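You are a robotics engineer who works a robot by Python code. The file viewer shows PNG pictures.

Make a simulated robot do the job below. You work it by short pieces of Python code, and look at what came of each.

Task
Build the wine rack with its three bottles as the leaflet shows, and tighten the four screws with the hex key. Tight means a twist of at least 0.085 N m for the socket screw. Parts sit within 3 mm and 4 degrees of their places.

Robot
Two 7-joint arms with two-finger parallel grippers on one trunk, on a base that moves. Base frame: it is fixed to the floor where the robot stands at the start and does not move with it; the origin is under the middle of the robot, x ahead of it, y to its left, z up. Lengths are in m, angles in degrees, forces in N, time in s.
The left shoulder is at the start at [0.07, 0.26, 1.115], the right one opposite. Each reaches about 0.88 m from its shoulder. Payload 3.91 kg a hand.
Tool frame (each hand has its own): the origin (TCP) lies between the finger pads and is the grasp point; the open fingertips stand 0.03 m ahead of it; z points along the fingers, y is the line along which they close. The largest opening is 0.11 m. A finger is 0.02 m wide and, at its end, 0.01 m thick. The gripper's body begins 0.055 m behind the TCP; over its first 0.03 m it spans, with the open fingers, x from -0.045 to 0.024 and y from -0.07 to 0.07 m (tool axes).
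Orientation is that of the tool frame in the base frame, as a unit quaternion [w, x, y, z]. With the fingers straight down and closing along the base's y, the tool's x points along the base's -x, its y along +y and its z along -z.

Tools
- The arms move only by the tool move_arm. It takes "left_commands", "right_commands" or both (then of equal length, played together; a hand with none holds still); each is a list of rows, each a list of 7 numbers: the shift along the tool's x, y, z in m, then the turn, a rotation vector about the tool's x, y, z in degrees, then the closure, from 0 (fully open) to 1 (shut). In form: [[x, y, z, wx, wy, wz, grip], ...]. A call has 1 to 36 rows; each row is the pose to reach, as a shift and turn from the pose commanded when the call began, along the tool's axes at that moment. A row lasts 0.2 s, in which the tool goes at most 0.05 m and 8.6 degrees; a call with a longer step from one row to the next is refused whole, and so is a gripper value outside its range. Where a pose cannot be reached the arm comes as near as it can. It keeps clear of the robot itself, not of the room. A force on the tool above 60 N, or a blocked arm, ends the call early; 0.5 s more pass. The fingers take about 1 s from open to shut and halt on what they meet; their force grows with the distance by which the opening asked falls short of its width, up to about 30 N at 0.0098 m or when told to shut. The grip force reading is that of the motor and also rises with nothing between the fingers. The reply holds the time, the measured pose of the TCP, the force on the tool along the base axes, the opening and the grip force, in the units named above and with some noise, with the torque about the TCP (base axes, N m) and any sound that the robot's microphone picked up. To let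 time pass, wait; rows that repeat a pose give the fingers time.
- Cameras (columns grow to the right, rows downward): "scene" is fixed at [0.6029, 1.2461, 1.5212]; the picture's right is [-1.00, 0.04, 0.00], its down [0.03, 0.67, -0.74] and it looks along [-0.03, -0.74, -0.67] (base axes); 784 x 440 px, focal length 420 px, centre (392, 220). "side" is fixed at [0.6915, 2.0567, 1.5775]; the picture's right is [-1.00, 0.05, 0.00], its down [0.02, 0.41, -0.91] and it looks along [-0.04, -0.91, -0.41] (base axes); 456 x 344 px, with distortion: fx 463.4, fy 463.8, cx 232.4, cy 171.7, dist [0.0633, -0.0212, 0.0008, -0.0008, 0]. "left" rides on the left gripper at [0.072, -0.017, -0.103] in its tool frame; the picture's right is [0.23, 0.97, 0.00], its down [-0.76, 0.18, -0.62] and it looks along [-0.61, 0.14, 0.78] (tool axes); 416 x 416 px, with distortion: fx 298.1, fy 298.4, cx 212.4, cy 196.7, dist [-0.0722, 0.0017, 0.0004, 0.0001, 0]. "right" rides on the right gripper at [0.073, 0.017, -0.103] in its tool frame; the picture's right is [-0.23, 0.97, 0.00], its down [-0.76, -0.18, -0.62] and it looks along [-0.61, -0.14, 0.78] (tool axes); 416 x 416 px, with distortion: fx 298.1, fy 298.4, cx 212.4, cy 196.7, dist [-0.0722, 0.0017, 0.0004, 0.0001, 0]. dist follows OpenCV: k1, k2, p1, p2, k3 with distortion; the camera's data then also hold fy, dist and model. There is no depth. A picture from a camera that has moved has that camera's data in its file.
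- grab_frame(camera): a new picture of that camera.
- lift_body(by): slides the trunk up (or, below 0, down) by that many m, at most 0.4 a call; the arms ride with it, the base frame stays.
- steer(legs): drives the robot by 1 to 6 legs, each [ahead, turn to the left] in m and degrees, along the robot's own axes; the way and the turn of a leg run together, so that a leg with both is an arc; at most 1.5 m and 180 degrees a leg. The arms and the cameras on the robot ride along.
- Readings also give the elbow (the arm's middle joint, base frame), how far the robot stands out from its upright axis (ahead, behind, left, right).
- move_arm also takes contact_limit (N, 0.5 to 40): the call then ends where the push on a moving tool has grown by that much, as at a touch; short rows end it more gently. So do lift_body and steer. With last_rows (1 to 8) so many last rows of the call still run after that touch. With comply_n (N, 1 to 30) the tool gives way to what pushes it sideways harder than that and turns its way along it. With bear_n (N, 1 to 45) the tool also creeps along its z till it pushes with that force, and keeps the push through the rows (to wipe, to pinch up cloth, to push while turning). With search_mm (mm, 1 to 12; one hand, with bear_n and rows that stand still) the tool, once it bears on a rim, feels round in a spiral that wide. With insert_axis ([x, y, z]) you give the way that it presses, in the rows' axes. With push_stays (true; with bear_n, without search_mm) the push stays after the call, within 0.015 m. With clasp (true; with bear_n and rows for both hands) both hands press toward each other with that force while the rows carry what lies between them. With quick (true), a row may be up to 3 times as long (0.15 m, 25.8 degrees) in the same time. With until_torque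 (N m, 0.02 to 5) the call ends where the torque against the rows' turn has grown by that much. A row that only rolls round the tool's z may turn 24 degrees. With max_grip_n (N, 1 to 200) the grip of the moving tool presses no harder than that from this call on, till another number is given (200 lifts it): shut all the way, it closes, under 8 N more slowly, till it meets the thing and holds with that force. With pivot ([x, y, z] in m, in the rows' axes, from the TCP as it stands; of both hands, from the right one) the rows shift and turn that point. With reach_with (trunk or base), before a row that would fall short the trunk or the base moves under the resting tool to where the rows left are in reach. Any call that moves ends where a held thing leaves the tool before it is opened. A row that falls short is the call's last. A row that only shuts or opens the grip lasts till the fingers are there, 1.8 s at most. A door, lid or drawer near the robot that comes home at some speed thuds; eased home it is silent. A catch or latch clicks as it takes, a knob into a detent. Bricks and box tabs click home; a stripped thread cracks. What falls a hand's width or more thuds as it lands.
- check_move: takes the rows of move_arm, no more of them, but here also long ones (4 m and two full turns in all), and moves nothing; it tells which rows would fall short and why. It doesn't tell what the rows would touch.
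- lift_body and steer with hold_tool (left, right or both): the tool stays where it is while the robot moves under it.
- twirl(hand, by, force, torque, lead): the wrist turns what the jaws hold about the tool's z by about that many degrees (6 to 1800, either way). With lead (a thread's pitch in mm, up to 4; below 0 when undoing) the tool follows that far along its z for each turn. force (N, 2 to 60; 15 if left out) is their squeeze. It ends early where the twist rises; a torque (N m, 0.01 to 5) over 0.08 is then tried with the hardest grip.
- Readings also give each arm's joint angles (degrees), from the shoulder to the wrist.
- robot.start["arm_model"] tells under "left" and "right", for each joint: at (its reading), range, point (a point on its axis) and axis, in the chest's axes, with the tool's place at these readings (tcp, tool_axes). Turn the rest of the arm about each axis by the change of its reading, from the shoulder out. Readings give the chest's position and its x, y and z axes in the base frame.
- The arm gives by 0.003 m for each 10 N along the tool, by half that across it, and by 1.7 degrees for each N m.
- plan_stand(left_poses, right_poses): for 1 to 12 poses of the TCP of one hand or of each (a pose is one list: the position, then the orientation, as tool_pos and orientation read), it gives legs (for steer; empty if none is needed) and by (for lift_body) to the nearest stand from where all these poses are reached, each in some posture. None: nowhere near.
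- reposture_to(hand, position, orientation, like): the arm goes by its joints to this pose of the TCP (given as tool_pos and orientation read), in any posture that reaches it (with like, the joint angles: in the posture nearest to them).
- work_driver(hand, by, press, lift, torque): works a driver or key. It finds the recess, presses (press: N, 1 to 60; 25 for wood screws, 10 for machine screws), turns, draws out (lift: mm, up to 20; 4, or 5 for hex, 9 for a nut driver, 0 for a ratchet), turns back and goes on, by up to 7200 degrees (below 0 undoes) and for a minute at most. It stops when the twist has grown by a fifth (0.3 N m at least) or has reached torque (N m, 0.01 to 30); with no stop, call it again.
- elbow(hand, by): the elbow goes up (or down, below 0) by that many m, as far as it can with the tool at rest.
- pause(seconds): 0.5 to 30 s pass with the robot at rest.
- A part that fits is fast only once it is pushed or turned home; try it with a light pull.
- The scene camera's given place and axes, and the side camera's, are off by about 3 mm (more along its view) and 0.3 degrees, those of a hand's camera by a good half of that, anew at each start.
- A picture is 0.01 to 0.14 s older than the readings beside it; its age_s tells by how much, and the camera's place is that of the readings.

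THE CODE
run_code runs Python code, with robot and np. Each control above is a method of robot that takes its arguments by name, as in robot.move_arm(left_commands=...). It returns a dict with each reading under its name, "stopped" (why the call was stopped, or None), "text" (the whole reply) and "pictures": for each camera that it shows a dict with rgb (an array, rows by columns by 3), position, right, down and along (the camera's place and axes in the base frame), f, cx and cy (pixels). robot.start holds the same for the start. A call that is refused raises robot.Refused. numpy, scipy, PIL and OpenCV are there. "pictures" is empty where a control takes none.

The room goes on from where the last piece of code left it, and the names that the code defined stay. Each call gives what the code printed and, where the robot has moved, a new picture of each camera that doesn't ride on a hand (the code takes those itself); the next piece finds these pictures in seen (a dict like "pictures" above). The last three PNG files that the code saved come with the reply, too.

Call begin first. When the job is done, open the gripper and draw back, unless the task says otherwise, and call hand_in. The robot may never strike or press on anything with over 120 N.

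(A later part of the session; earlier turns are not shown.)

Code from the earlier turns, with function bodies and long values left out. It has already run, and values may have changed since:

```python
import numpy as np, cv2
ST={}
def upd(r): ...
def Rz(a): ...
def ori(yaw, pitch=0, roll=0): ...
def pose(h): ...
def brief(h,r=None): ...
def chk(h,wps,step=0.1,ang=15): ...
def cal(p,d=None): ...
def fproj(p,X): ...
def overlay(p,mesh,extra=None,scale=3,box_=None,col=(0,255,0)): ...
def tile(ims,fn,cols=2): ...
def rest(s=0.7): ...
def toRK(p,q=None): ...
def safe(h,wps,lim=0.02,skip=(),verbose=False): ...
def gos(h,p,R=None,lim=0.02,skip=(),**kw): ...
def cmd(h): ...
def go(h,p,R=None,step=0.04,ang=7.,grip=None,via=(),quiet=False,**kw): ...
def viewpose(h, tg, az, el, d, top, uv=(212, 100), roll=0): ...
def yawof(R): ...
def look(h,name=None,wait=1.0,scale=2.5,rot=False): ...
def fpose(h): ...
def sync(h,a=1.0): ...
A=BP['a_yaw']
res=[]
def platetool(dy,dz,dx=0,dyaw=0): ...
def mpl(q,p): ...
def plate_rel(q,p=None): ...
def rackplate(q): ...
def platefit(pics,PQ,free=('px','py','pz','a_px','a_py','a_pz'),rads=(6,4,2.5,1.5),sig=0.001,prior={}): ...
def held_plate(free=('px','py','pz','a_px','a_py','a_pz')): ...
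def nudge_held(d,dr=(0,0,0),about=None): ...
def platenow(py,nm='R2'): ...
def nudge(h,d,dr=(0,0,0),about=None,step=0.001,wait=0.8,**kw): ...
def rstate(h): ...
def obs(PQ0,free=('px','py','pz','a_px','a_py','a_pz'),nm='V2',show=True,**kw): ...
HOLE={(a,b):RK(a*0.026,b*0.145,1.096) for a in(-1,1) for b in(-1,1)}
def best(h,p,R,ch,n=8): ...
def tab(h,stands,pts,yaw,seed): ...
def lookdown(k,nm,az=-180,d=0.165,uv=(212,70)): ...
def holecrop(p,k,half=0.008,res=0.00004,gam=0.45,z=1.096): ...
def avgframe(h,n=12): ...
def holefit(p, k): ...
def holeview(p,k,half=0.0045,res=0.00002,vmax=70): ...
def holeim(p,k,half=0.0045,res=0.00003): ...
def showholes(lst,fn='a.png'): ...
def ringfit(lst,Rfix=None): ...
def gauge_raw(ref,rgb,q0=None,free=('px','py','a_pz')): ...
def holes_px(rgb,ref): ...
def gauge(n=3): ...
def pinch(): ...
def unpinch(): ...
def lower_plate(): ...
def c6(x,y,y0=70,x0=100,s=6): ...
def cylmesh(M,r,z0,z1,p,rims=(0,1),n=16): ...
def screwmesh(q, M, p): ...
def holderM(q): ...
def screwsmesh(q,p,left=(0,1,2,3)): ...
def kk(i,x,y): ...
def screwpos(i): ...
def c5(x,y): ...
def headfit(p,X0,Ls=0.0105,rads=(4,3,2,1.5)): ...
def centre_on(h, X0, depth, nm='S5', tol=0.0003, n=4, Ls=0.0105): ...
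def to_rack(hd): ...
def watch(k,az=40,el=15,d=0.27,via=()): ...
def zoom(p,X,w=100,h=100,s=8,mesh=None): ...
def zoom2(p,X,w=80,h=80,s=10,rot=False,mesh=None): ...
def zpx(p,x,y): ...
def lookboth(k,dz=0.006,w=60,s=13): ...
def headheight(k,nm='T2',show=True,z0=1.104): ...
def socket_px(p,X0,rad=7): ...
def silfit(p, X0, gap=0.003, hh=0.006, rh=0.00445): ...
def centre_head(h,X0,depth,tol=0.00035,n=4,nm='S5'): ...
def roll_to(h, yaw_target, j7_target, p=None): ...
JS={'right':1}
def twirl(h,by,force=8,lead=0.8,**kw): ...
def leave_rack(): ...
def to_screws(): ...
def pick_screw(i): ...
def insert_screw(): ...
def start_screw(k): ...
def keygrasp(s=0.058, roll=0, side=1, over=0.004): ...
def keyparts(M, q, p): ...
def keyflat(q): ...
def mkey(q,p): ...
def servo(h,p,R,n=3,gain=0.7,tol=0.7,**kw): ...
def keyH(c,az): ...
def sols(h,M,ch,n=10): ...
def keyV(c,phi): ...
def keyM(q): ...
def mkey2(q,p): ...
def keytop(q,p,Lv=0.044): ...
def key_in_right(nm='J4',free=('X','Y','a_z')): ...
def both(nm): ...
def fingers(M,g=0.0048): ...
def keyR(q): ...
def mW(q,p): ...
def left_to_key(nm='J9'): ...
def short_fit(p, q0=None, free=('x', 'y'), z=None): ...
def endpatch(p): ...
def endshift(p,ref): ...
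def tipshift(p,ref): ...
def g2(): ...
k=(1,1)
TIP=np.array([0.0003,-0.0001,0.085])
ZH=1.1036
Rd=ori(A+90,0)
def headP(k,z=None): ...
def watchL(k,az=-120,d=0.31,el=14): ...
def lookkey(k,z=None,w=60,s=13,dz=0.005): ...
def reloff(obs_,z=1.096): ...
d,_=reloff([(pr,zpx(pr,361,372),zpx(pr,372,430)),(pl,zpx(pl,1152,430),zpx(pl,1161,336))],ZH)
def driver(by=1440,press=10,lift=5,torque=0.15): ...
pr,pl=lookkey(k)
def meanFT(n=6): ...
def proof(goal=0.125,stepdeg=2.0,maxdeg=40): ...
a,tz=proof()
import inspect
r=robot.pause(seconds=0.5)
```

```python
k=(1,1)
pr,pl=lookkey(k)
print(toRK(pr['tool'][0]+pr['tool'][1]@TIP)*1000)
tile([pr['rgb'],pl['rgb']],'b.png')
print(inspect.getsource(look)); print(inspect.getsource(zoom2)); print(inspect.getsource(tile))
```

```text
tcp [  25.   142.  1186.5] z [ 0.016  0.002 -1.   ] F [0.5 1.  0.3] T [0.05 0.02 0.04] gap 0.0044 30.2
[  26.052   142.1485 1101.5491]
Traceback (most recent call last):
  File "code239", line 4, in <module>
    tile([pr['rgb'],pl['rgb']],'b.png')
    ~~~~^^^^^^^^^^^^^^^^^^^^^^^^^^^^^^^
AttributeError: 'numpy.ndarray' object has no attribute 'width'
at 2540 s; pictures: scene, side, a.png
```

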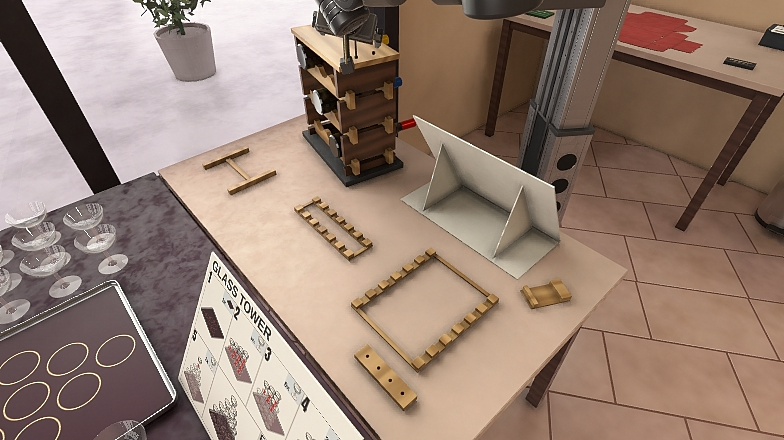

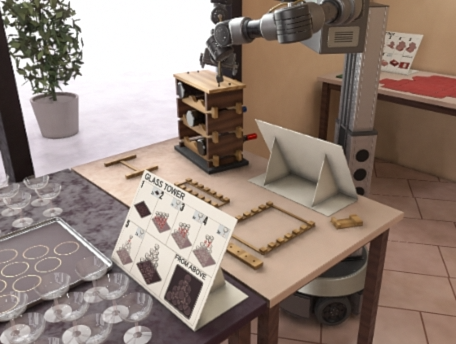

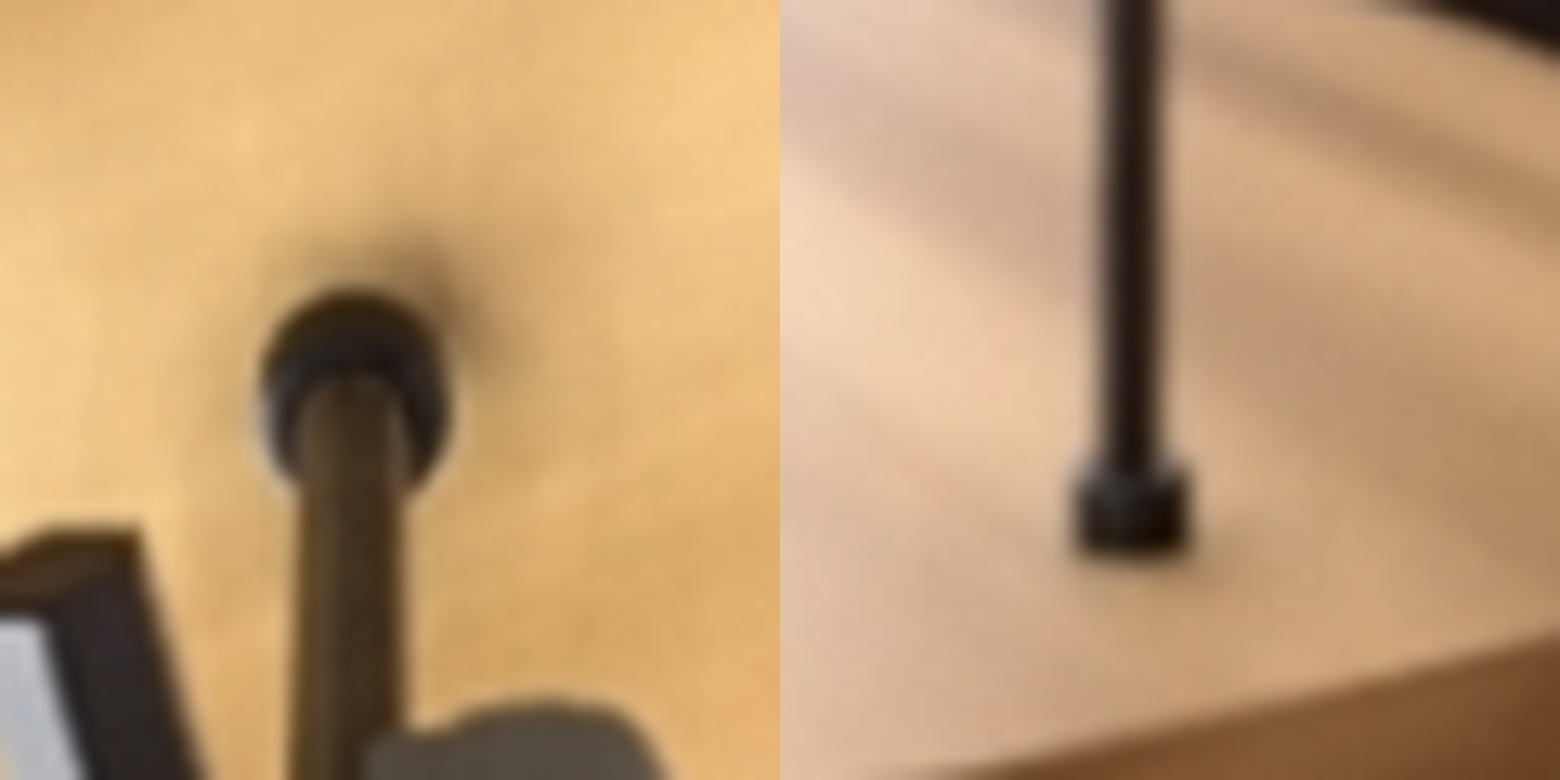

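```python
sync('right')
p,R=pose('right')
r=nudge('right',[0,0,0.012],step=0.002); brief('right')
pr,pl=lookkey(k)
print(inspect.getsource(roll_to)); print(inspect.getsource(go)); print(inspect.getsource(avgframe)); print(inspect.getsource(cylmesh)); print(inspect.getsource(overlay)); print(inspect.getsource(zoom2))
```

```text
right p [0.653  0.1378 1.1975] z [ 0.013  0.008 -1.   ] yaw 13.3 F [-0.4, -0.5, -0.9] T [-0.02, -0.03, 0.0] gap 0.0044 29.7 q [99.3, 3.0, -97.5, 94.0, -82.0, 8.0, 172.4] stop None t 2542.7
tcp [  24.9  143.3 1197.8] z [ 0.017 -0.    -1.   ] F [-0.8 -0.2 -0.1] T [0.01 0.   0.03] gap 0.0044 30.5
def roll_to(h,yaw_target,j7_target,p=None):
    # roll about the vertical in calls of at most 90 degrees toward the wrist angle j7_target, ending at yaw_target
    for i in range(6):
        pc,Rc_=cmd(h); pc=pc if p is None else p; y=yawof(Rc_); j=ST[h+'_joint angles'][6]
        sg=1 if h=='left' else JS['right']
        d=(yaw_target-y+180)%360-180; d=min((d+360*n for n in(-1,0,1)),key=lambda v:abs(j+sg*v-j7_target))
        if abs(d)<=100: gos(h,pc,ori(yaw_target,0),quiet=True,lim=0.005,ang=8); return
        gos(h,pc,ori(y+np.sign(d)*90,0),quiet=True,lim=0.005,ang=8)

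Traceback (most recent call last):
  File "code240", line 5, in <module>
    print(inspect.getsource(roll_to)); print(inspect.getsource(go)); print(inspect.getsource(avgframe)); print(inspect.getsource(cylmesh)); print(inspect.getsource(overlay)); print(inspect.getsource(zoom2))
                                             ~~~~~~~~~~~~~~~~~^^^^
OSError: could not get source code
at 2543 s; pictures: scene, side, a.png
```

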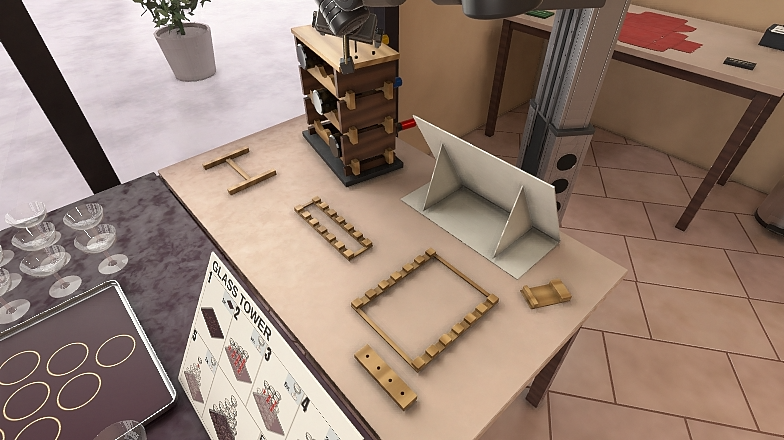

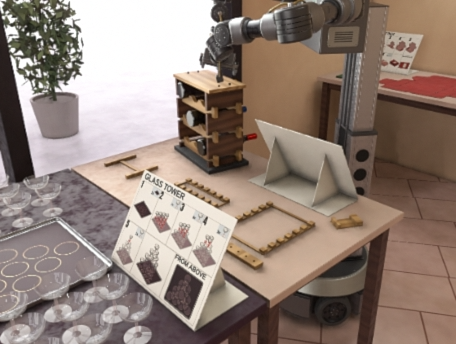

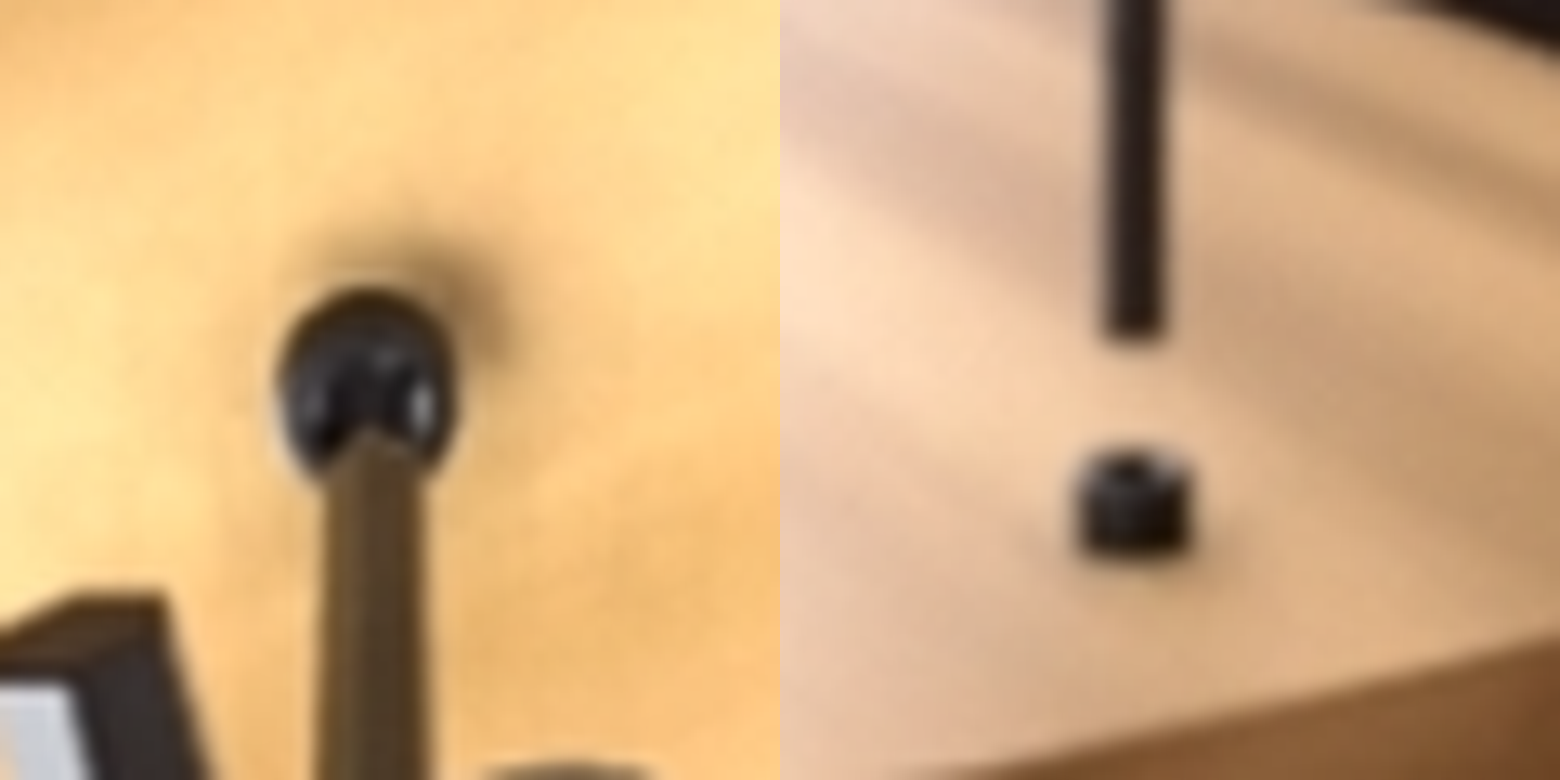

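```python
print('Rd yaw',yawof(Rd), JS)
pc=headP(k)+[0,0,0.085+0.014]
gos('right',pc,ori(13.3,0),quiet=True,lim=0.005)
roll_to('right',yawof(Rd),67,pc); rest(0.6); brief('right')
pr,pl=lookkey(k)
Xh=headP(k,1.102); Xt=pr['tool'][0]+pr['tool'][1]@TIP
for p in(pr,pl):
    print(np.round(fproj(cal(p),np.array([HOLE[k],Xh,Xt])),1))
print(toRK(Xt)*1000, toRK(HOLE[k])*1000)
```

```text
Rd yaw 118.67999999999999 {'right': 1}
NOT MOVED right hand would fall short: row 1, 2, 3, 4, 5, 6, 7, 8, 9 (row 1: joint 5, 7 at its end (1 is at the shoulder); short by 0.001 m and 9.0 degrees; another posture of the arm reaches the last pose; with reach_with the robot looks for a place from which the rows are in reach)
Traceback (most recent call last):
  File "code241", line 4, in <module>
    roll_to('right',yawof(Rd),67,pc); rest(0.6); brief('right')
    ~~~~~~~^^^^^^^^^^^^^^^^^^^^^^^^^
  File "code189", line 8, in roll_to
    gos(h,pc,ori(y+np.sign(d)*90,0),quiet=True,lim=0.005,ang=8)
    ~~~^^^^^^^^^^^^^^^^^^^^^^^^^^^^^^^^^^^^^^^^^^^^^^^^^^^^^^^^
  File "code29", line 20, in gos
    if not ok(t): print('NOT MOVED',t); raise RuntimeError('short')
                                        ^^^^^^^^^^^^^^^^^^^^^^^^^^^
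RuntimeError: short
at 2544 s; pictures: scene, side
```

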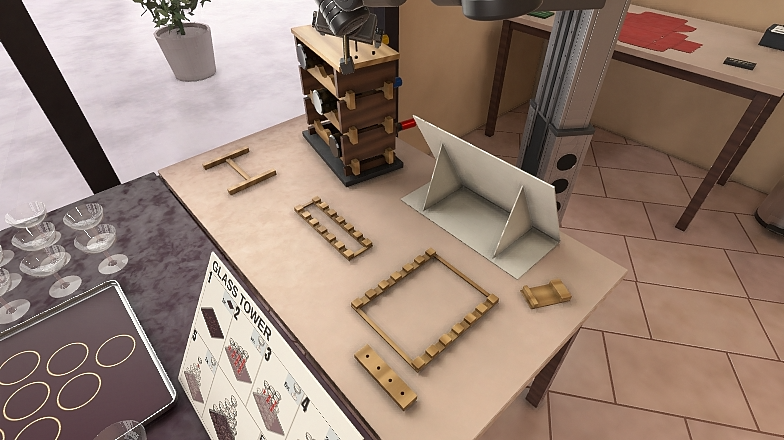

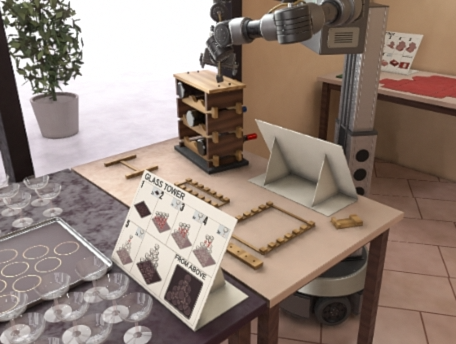

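```python
print([ (j['range']) for j in robot.start['arm_model']['right']['joints']] if 'joints' in robot.start['arm_model']['right'] else robot.start['arm_model']['right'].keys())
gos('right',pc,ori(65,0),quiet=True,lim=0.005,ang=8); gos('right',pc,Rd,quiet=True,lim=0.005,ang=8); rest(0.6); brief('right')
pr,pl=lookkey(k)
Xh=headP(k,1.102); Xt=pr['tool'][0]+pr['tool'][1]@TIP
for p in(pr,pl):
    print(np.round(fproj(cal(p),np.array([HOLE[k],Xh,Xt])),1))
print(toRK(Xt)*1000, toRK(HOLE[k])*1000)
```

```text
dict_keys(['at', 'range', 'point', 'axis', 'slides', 'tcp', 'tool_axes'])
right p [0.6523 0.1414 1.2015] z [ 0.002 -0.001 -1.   ] yaw 118.7 F [0.0, -0.3, -0.1] T [-0.01, -0.03, -0.04] gap 0.0044 29.8 q [112.7, -1.3, -117.7, 96.6, -59.7, 19.5, 73.7] stop None t 2548.3
tcp [  26.3  146.2 1201.3] z [-0.001 -0.001 -1.   ] F [-0.4 -0.3  0.5] T [-0.03 -0.01 -0.01] gap 0.0044 30.5
[[213.1  92. ]
 [213.1  95. ]
 [211.7 103.8]]
[[208.7  49.6]
 [208.8  55.9]
 [209.5  70.4]]
[  26.2859  145.7432 1116.2821] [  25.2  145.3 1096. ]
at 2549 s; pictures: scene, side, a.png
```

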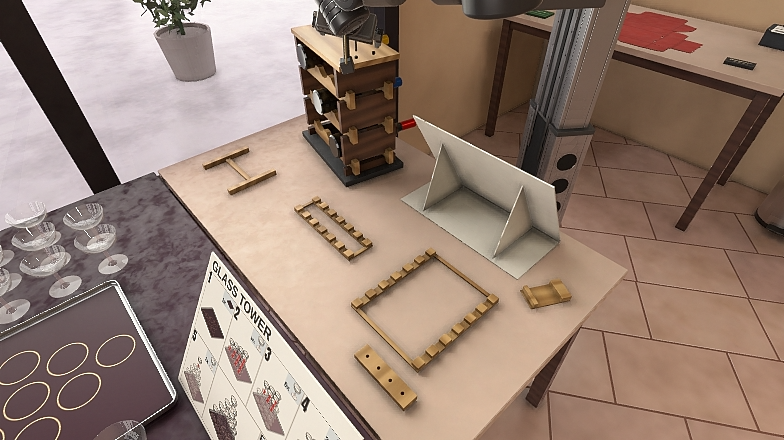

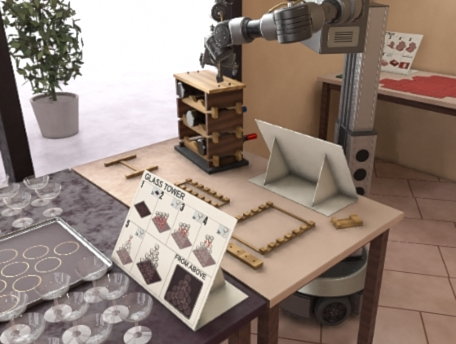

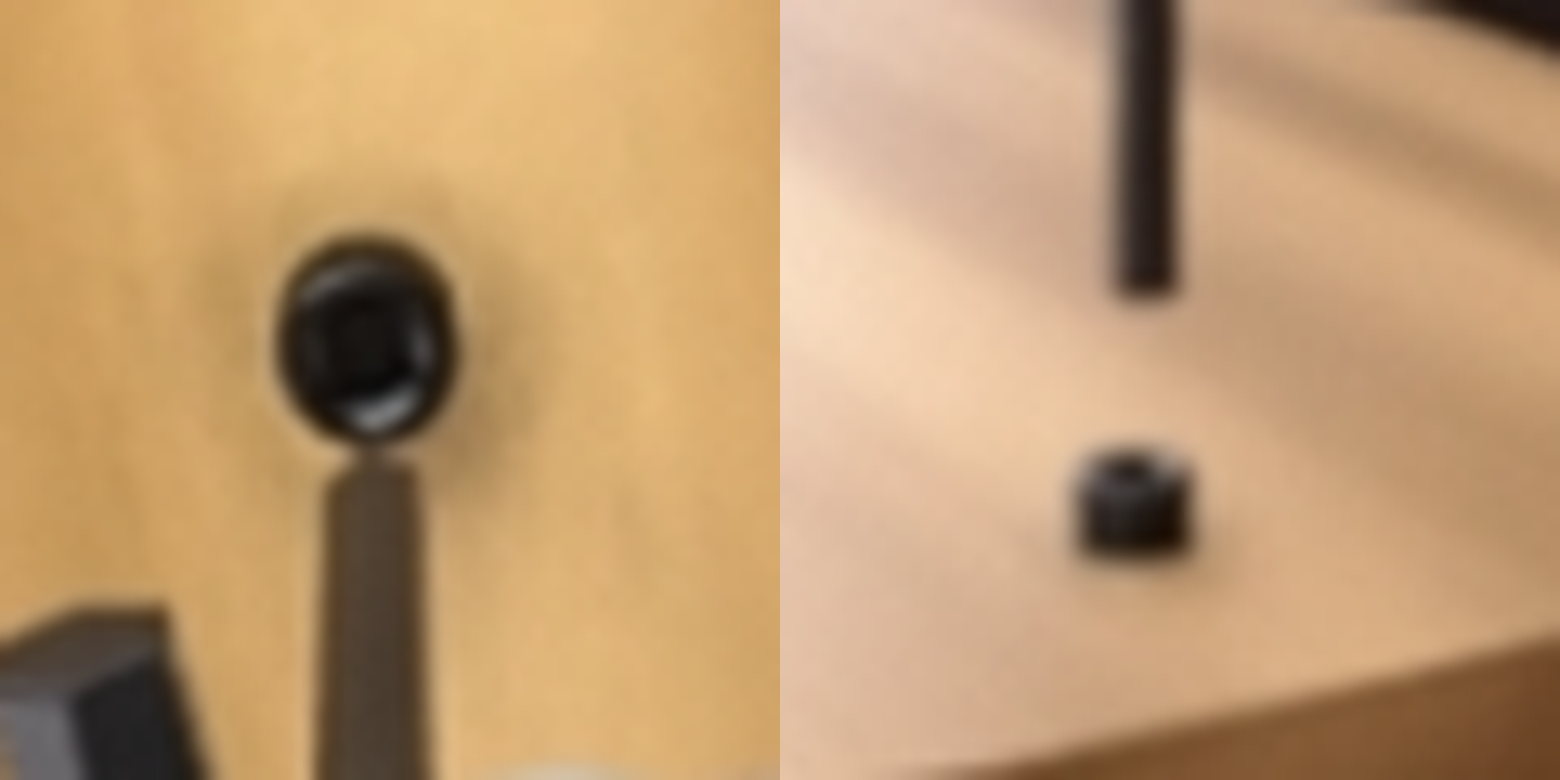

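```python
mid=(HOLE[(1,1)]+HOLE[(-1,1)])/2
for az,d,el in((-90,0.23,5),(-100,0.24,5),(-110,0.25,5),(-120,0.27,5)):
    po,Ro=viewpose('left',mid+[0,0,0.005],A+az,el,d,0,uv=(208,90))
    try:
        print(az,toRK(po).round(3)); safe('left',[(po,Ro)],0.02,()); print(chk('left',[(po,Ro)],0.05,10))
    except Exception as e: print(az,e)
```

```text
-90 [0.001 0.25  1.147]
every row is in reach
-100 [0.021 0.258 1.147]
every row is in reach
-110 [0.044 0.262 1.148]
every row is in reach
-120 [0.073 0.27  1.15 ]
every row is in reach
at 2549 s; pictures: scene, side
```

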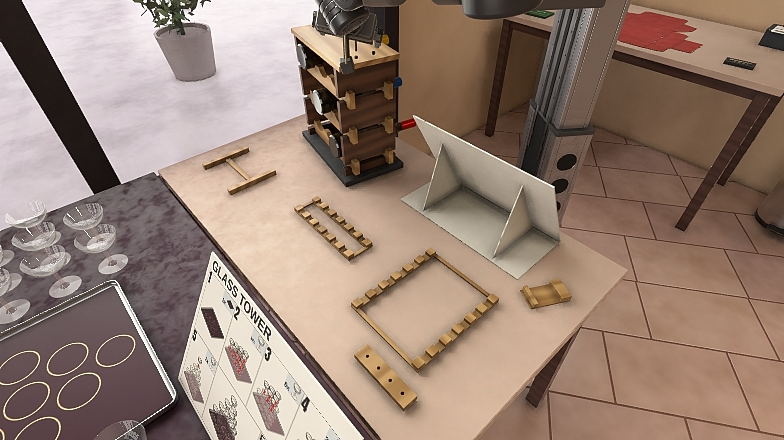

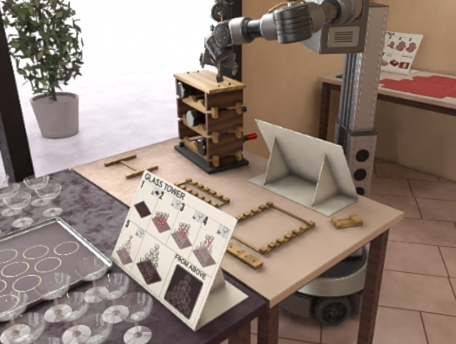

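```python
po,Ro=viewpose('left',mid+[0,0,0.005],A-100,4,0.24,0,uv=(208,90))
gos('left',po,Ro,quiet=True,grip=0.0); brief('left')
pl=look('left','U0',scale=0,wait=0.6)
tile([zoom2(pl,mid+[0,0,0.008],110,50,16,True)],'a.png')
for kk in((1,1),(-1,1)): print(np.round(fproj(cal(pl),np.array([HOLE[kk],HOLE[kk]+[0,0,0.005]])),1))
```

```text
far from command [-0.0021 -0.0026  0.0205]
left p [0.5925 0.2343 1.166 ] z [ 0.314 -0.865 -0.392] yaw -75.3 F [0.1, -0.5, -0.2] T [-0.02, 0.01, 0.0] gap 0.1097 0.0 q [64.7, 51.9, -94.0, 125.4, -11.1, -7.4, 51.2] stop None t 2551.0
[[245.6  60. ]
 [245.4  67.1]]
[[177.   61.6]
 [177.2  68.5]]
at 2552 s; pictures: scene, side, a.png
```

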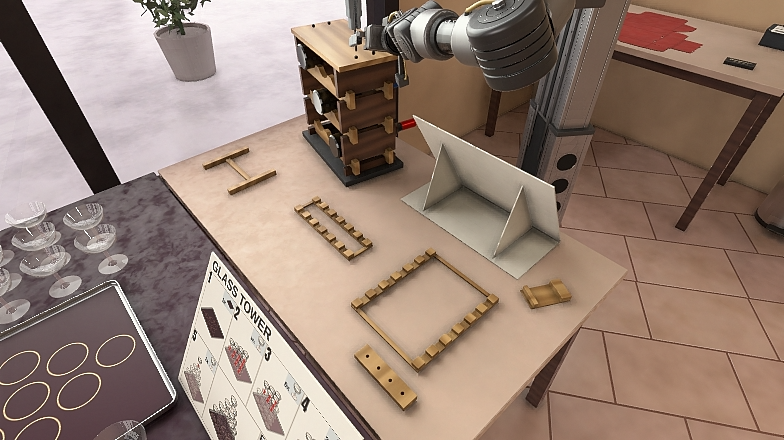

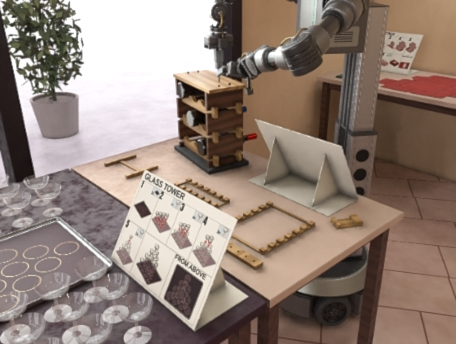

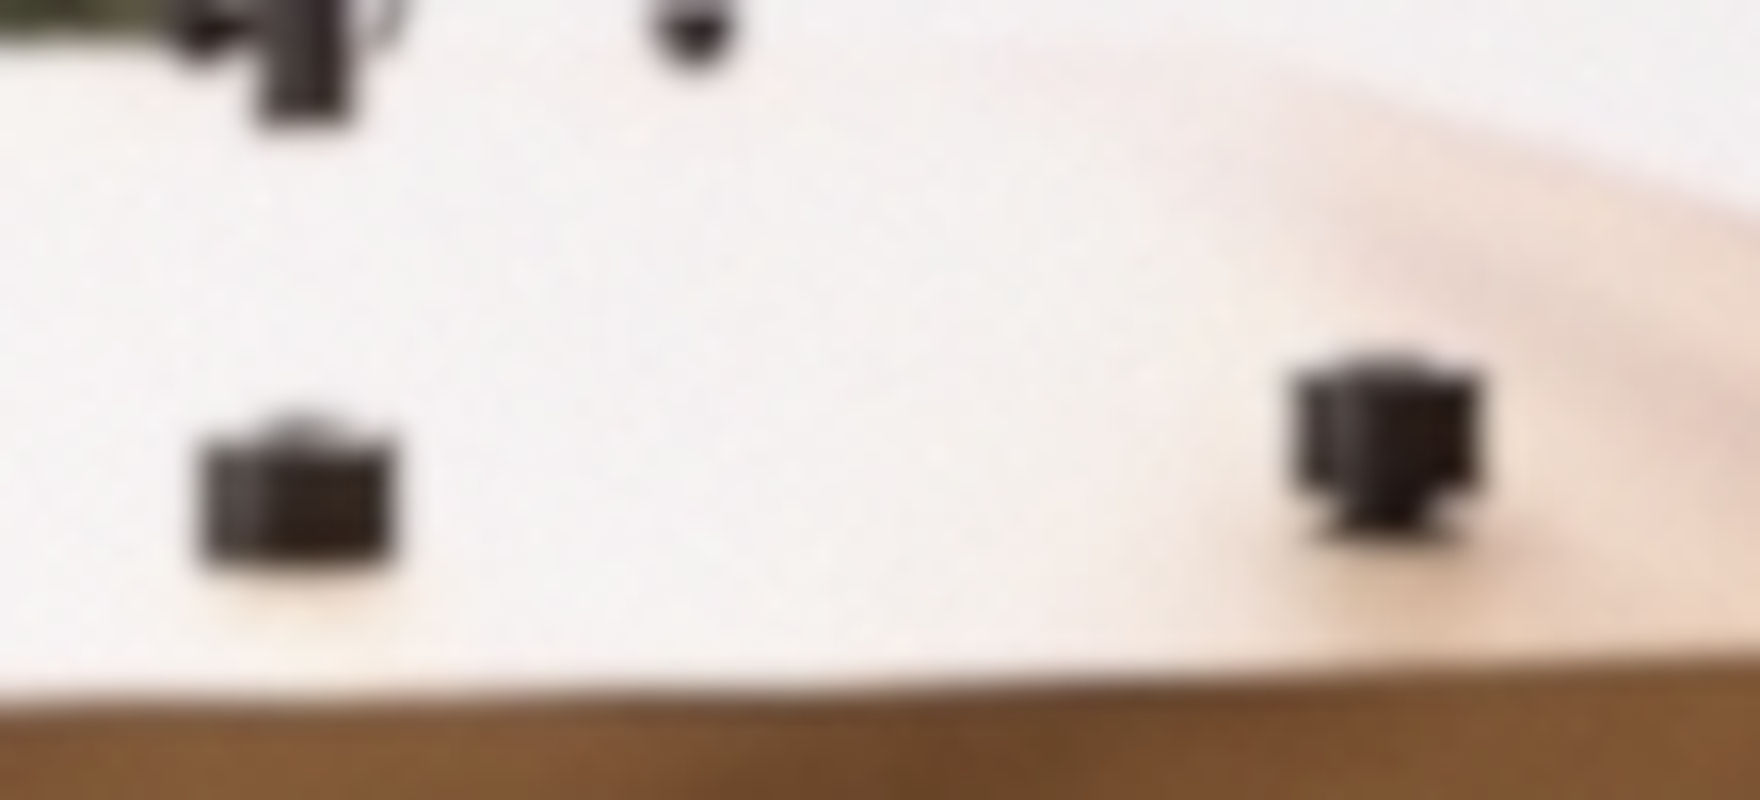

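```python
sync('left'); watchL(k,az=-110,d=0.30,el=8); rest(0.5); brief('right')
pr,pl=lookkey(k,1.101)
X,t,ms=silfit(pr,headP(k,1.101),hh=0.005); print((toRK(X)*1000).round(1),(t*1000).round(2))
```

```text
left p [0.6272 0.3099 1.1764] z [ 0.148 -0.892 -0.427] yaw -86.4 F [0.1, 0.2, 0.2] T [-0.02, 0.03, -0.03] gap 0.1097 0.2 q [73.6, 57.0, -94.7, 112.5, -20.8, 19.9, 47.8] stop None t 2552.7
right p [0.6524 0.1415 1.2014] z [ 0.002 -0.001 -1.   ] yaw 118.6 F [0.7, -0.2, -0.4] T [-0.01, -0.01, -0.01] gap 0.0044 30.0 q [112.9, -1.3, -117.7, 96.6, -59.7, 19.7, 73.7] stop None t 2553.2
tcp [  26.2  146.3 1201.3] z [-0.    -0.002 -1.   ] F [-0.5 -0.5 -0.4] T [-0.    0.01 -0.01] gap 0.0044 29.8
[  26.5  143.5 1101. ] [  2.61  -0.3  100.29]
at 2554 s; pictures: scene, side, a.png
```

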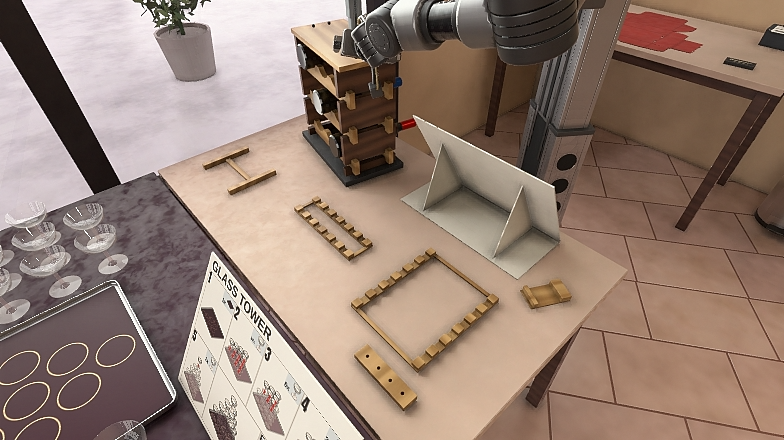

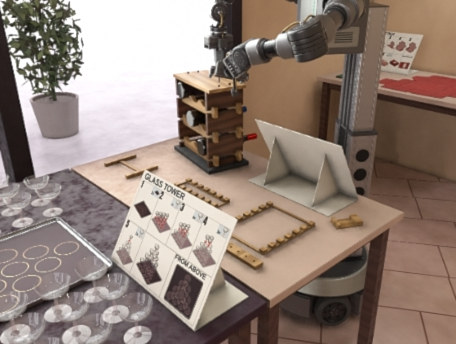

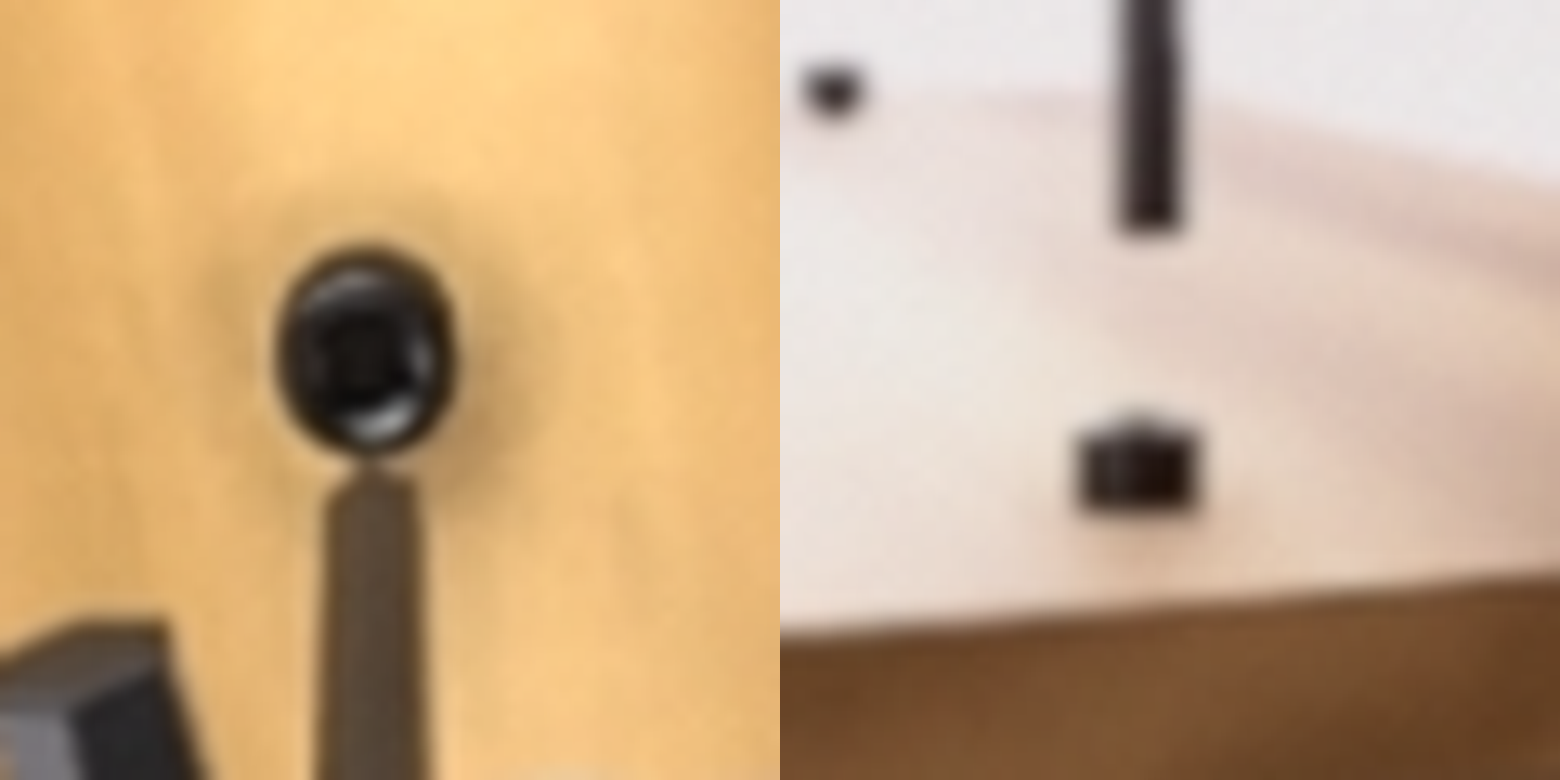

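```python
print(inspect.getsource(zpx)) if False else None
d,res=reloff([(pr,zpx(pr,(367,358)),zpx(pr,(370,508))),(pl,zpx(pl,(359,432)),zpx(pl,(370,230)))],1.101); print(d,res)
nudge('right',[-d[0]/1000*0.8,-d[1]/1000*0.8,-(d[2]-5)/1000],step=0.002)
pr,pl=lookkey(k,1.101)
X,t,ms=silfit(pr,headP(k,1.101),hh=0.005); print((toRK(X)*1000).round(1),(t*1000).round(2))
```

```text
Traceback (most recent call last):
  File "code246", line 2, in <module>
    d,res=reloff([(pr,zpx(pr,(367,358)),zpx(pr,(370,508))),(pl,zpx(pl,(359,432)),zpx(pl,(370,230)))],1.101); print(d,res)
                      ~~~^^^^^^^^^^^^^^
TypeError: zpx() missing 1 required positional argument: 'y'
at 2554 s; pictures: none, as the robot has not moved
```

```python
d,res=reloff([(pr,zpx(pr,367,358),zpx(pr,370,508)),(pl,zpx(pl,359,432),zpx(pl,370,230))],1.101); print(d,res)
assert np.abs(d[:2]).max()<4 and 10<d[2]<20
nudge('right',[-d[0]/1000*0.8,-d[1]/1000*0.8,-(d[2]-5)/1000],step=0.002)
pr,pl=lookkey(k,1.101)
X,t,ms=silfit(pr,headP(k,1.101),hh=0.005); print((toRK(X)*1000).round(1),(t*1000).round(2))
```

```text
[ 0.26  2.46 14.77] [ 0.19  0.02  0.29 -0.01]
tcp [  26.9  145.3 1193.2] z [-0.001 -0.    -1.   ] F [-0.1  0.  -0.1] T [-0.03 -0.02 -0.01] gap 0.0044 30.0
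[  27.1  143.2 1101. ] [ 2.03 -0.35 92.2 ]
at 2557 s; pictures: scene, side, a.png
```

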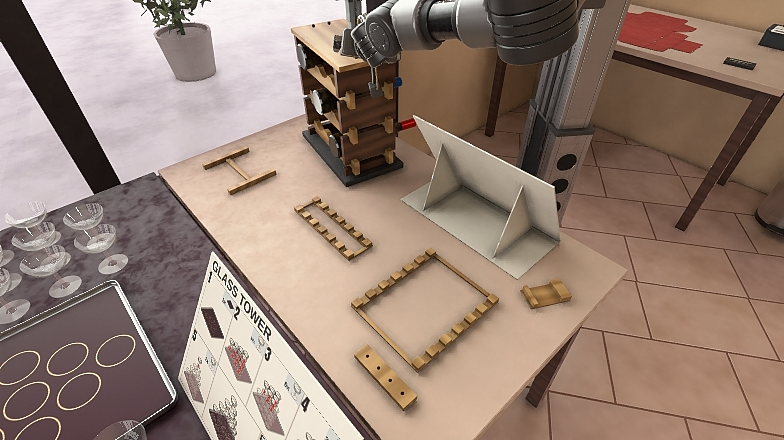

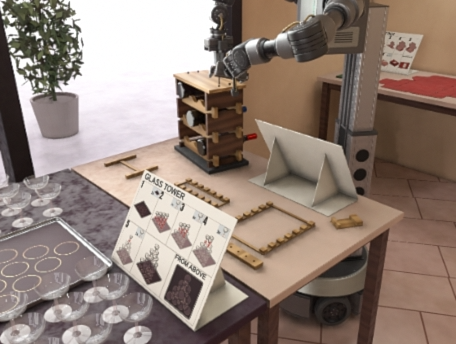

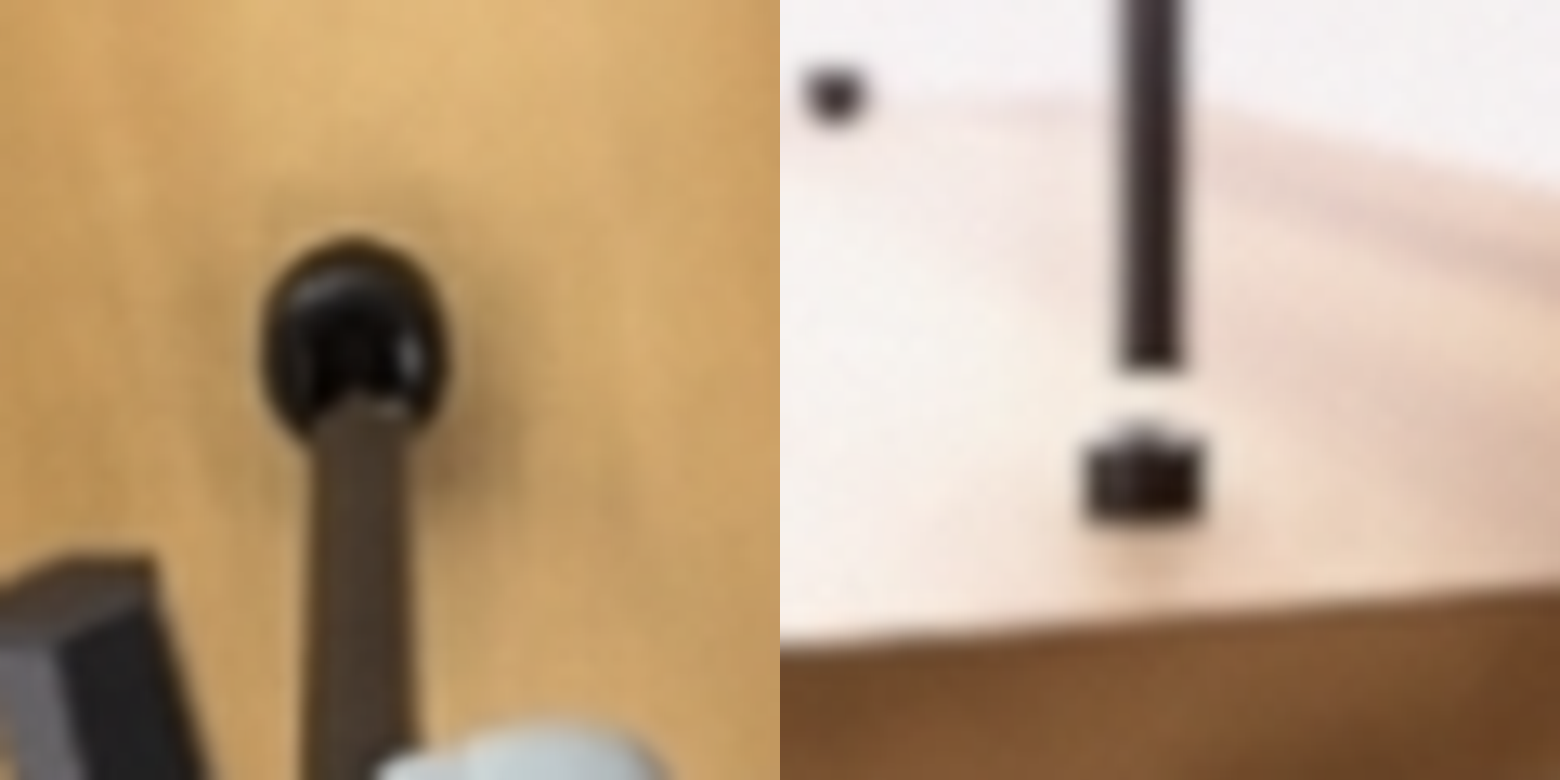

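```python
d,res=reloff([(pr,zpx(pr,355,358),zpx(pr,360,432)),(pl,zpx(pl,364,442),zpx(pl,372,368))],1.101); print(d,res)
nudge('right',[-d[0]/1000*0.8,-d[1]/1000*0.8,0],step=0.001); brief('right')
r=robot.work_driver(hand='right',by=360,press=10,lift=5,torque=0.15); upd(r); print(r['text']); print({a:b for a,b in r.items() if a not in('text','pictures') and not a.startswith('left')})
rest(0.5); sync('right')
pr,pl=lookkey(k,1.101)
```

```text
[0.11 1.79 5.52] [ 0.08  0.01  0.12 -0.  ]
right p [0.6546 0.1384 1.1911] z [ 0. -0. -1.] yaw 118.6 F [0.3, 0.3, 0.2] T [-0.02, 0.04, -0.02] gap 0.0044 30.2 q [111.9, -1.2, -118.2, 96.4, -59.5, 18.7, 73.4] stop None t 2558.3
t: 2577.7
left_tool_pos: [0.6256, 0.3104, 1.178]
left_orientation: [0.447, 0.617, 0.577, -0.294]
left_contact_force: [0.3, 0.5, 0.8]
left_ft_torque: [-0.03, -0.01, 0.03]
left_finger_gap: 0.1097
left_gripper_force: 0.0
left_joint angles: [73.7, 57.1, -94.5, 112.7, -21.0, 19.8, 48.1]
left_elbow: [0.4079, 0.6976, 1.363]
right_tool_pos: [0.6546, 0.1388, 1.1836]
right_orientation: [0.005, 0.621, 0.784, -0.003]
right_contact_force: [-0.8, -0.5, 1.1]
right_ft_torque: [-0.06, 0.08, 0.0]
right_finger_gap: 0.0044
right_gripper_force: 30.2
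right_joint angles: [115.2, -3.8, -125.1, 97.1, -51.4, 20.7, -88.4]
right_elbow: [0.5976, -0.0614, 1.5735]
trunk travel left (down, up): [-0.94, 0.0]
robot x, y, heading: [0.1611, 0.1127, 4.6]
stands out: [0.552, 0.284, 0.632, 0.324]
chest position: [0.1618, 0.1142, 1.4296]
chest axes: [[0.9966, 0.0823, 0.0], [-0.0823, 0.9966, -0.0003], [0.0, 0.0003, 1.0]]
turned: 3.0
stopped: the twist has grown
{'stopped': 'the twist has grown', 't': 2577.7, 'right_tool_pos': [0.6546, 0.1388, 1.1836], 'right_orientation': [0.005, 0.621, 0.784, -0.003], 'right_contact_force': [-0.8, -0.5, 1.1], 'right_ft_torque': [-0.06, 0.08, 0.0], 'right_finger_gap': 0.0044, 'right_gripper_force': 30.2, 'right_joint angles': [115.2, -3.8, -125.1, 97.1, -51.4, 20.7, -88.4], 'right_elbow': [0.5976, -0.0614, 1.5735], 'trunk travel left (down, up)': [-0.94, 0.0], 'robot x, y, heading': [0.1611, 0.1127, 4.6], 'stands out': [0.552, 0.284, 0.632, 0.324], 'chest position': [0.1618, 0.1142, 1.4296], 'chest axes': [[0.9966, 0.0823, 0.0], [-0.0823, 0.9966, -0.0003], [0.0, 0.0003, 1.0]], 'turned': 3.0}
tcp [  27.3  142.9 1183.7] z [ 0.001 -0.011 -1.   ] F [-1.1 -0.4 -0.1] T [-0.    0.06 -0.01] gap 0.0044 29.6
at 2579 s; pictures: scene, side, a.png
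```

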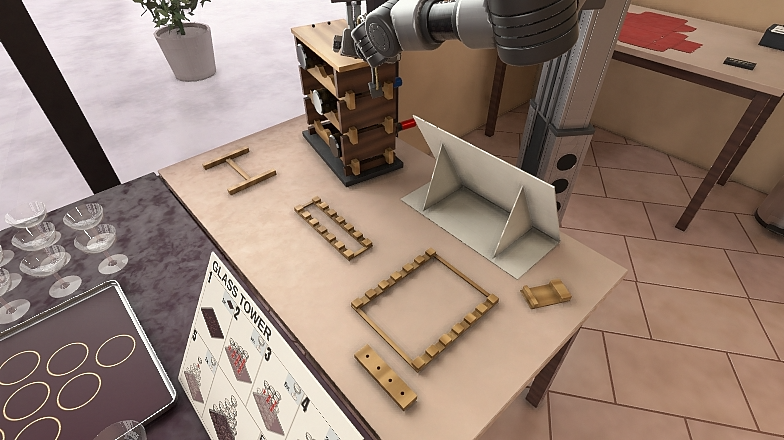

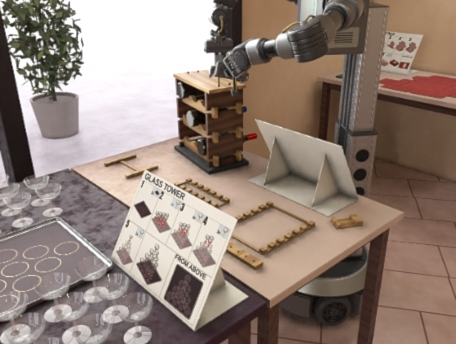

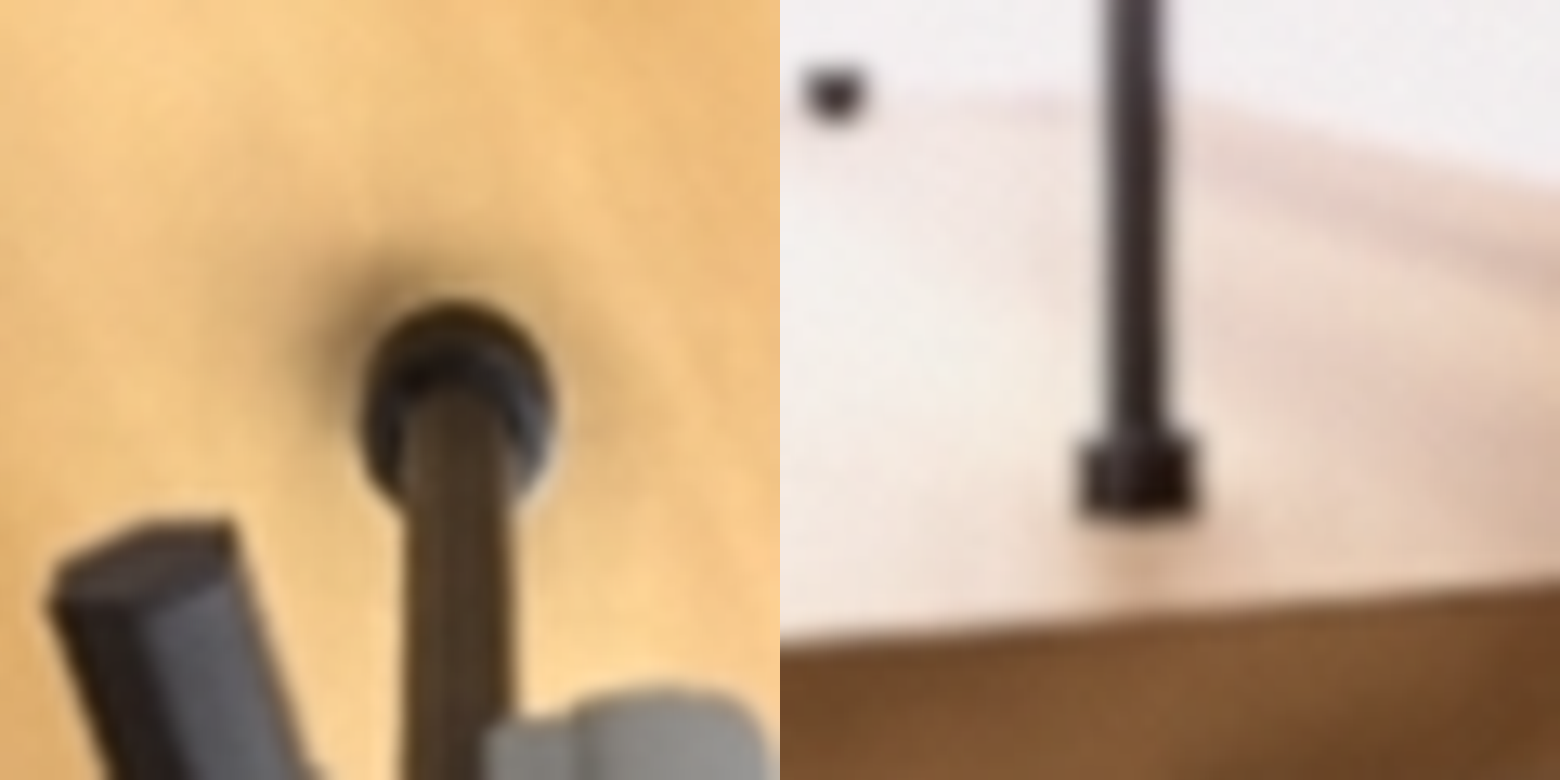

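```python
F,Tq=meanFT(4); print(F.round(1),Tq.round(3))
z0=pose('right')[0][2]
for i in range(6):
    nudge('right',[0,0,-0.0007],wait=0.3); F,Tq=meanFT(2); print(round((pose('right')[0][2]-z0)*1000,2),F.round(1),Tq.round(3))
    if -F[2]>6: break
a,tz=proof(goal=0.11,stepdeg=2.0,maxdeg=24); print(a,tz); brief('right')
pr,pl=lookkey(k,1.101)
```

```text
[-0.2 -0.6 -0.4] [-0.     0.018  0.002]
Traceback (most recent call last):
  File "code249", line 4, in <module>
    nudge('right',[0,0,-0.0007],wait=0.3); F,Tq=meanFT(2); print(round((pose('right')[0][2]-z0)*1000,2),F.round(1),Tq.round(3))
    ~~~~~^^^^^^^^^^^^^^^^^^^^^^^^^^^^^^^^
  File "code150", line 5, in nudge
    if wait: rest(wait)
             ~~~~^^^^^^
  File "code20", line 3, in rest
    return upd(robot.pause(seconds=s))
               ~~~~~~~~~~~^^^^^^^^^^^
Refused: 0.3 is not a number from 0.5 to 30
at 2582 s; pictures: scene, side
```

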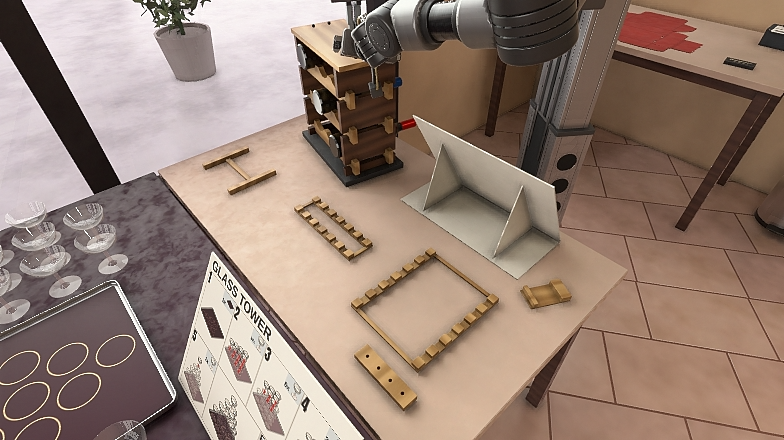

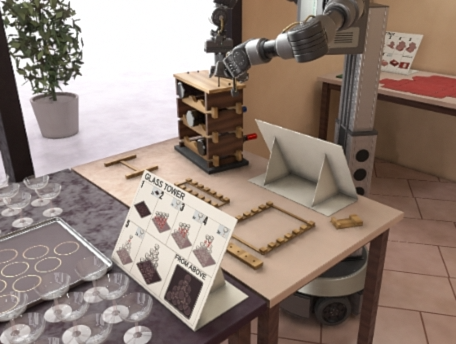

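```python
for i in range(6):
    F,Tq=meanFT(2); print(round((pose('right')[0][2]-z0)*1000,2),F.round(1),Tq.round(3))
    if -F[2]>6: break
    nudge('right',[0,0,-0.0007],wait=0.5)
a,tz=proof(goal=0.11,stepdeg=2.0,maxdeg=24); print(a,tz); brief('right')
pr,pl=lookkey(k,1.101)
```

```text
-0.5 [ 2.1  0.1 -0.8] [ 0.032 -0.068  0.005]
-0.5 [ 1.9 -0.2 -0.8] [-0.009 -0.051 -0.005]
-0.5 [ 0.8  0.1 -2.9] [ 0.024  0.065 -0.01 ]
-0.5 [ 1.3 -0.6 -5.4] [0.02  0.024 0.005]
-0.6 [ 1.   0.2 -7.4] [0.017 0.038 0.001]
start F [ 1.1 -0.2 -7.2] T [0.013 0.013 0.   ]
2.0 yaw 1.8 F [ 1.  -1.2 -7.4] T [-0.047  0.038 -0.026] gap 0.0044 []
4.0 yaw 3.8 F [  0.3  -0.2 -10. ] T [-0.     0.043 -0.053] gap 0.0044 []
6.0 yaw 5.7 F [ 1.  -0.7 -7.2] T [ 0.026  0.011 -0.088] gap 0.0044 []
7.0 yaw 6.6 F [ 0.8  0.3 -7.3] T [ 0.041  0.089 -0.138] gap 0.0044 []
held: T [ 0.018  0.077 -0.117]
7.0 0.11737788210785027
right p [0.6547 0.1385 1.1836] z [ 0.008 -0.009 -1.   ] yaw -83.5 F [0.5, 0.6, 8.6] T [0.13, 0.06, 0.12] gap 0.0044 30.0 q [114.5, -3.3, -124.0, 97.2, -52.7, 19.8, -82.1] stop None t 2611.0
tcp [  26.2  143.4 1183.4] z [ 0.002 -0.012 -1.   ] F [0.2 0.2 7.2] T [ 0.11 -0.06  0.13] gap 0.0044 29.4
at 2612 s; pictures: scene, side, a.png
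```

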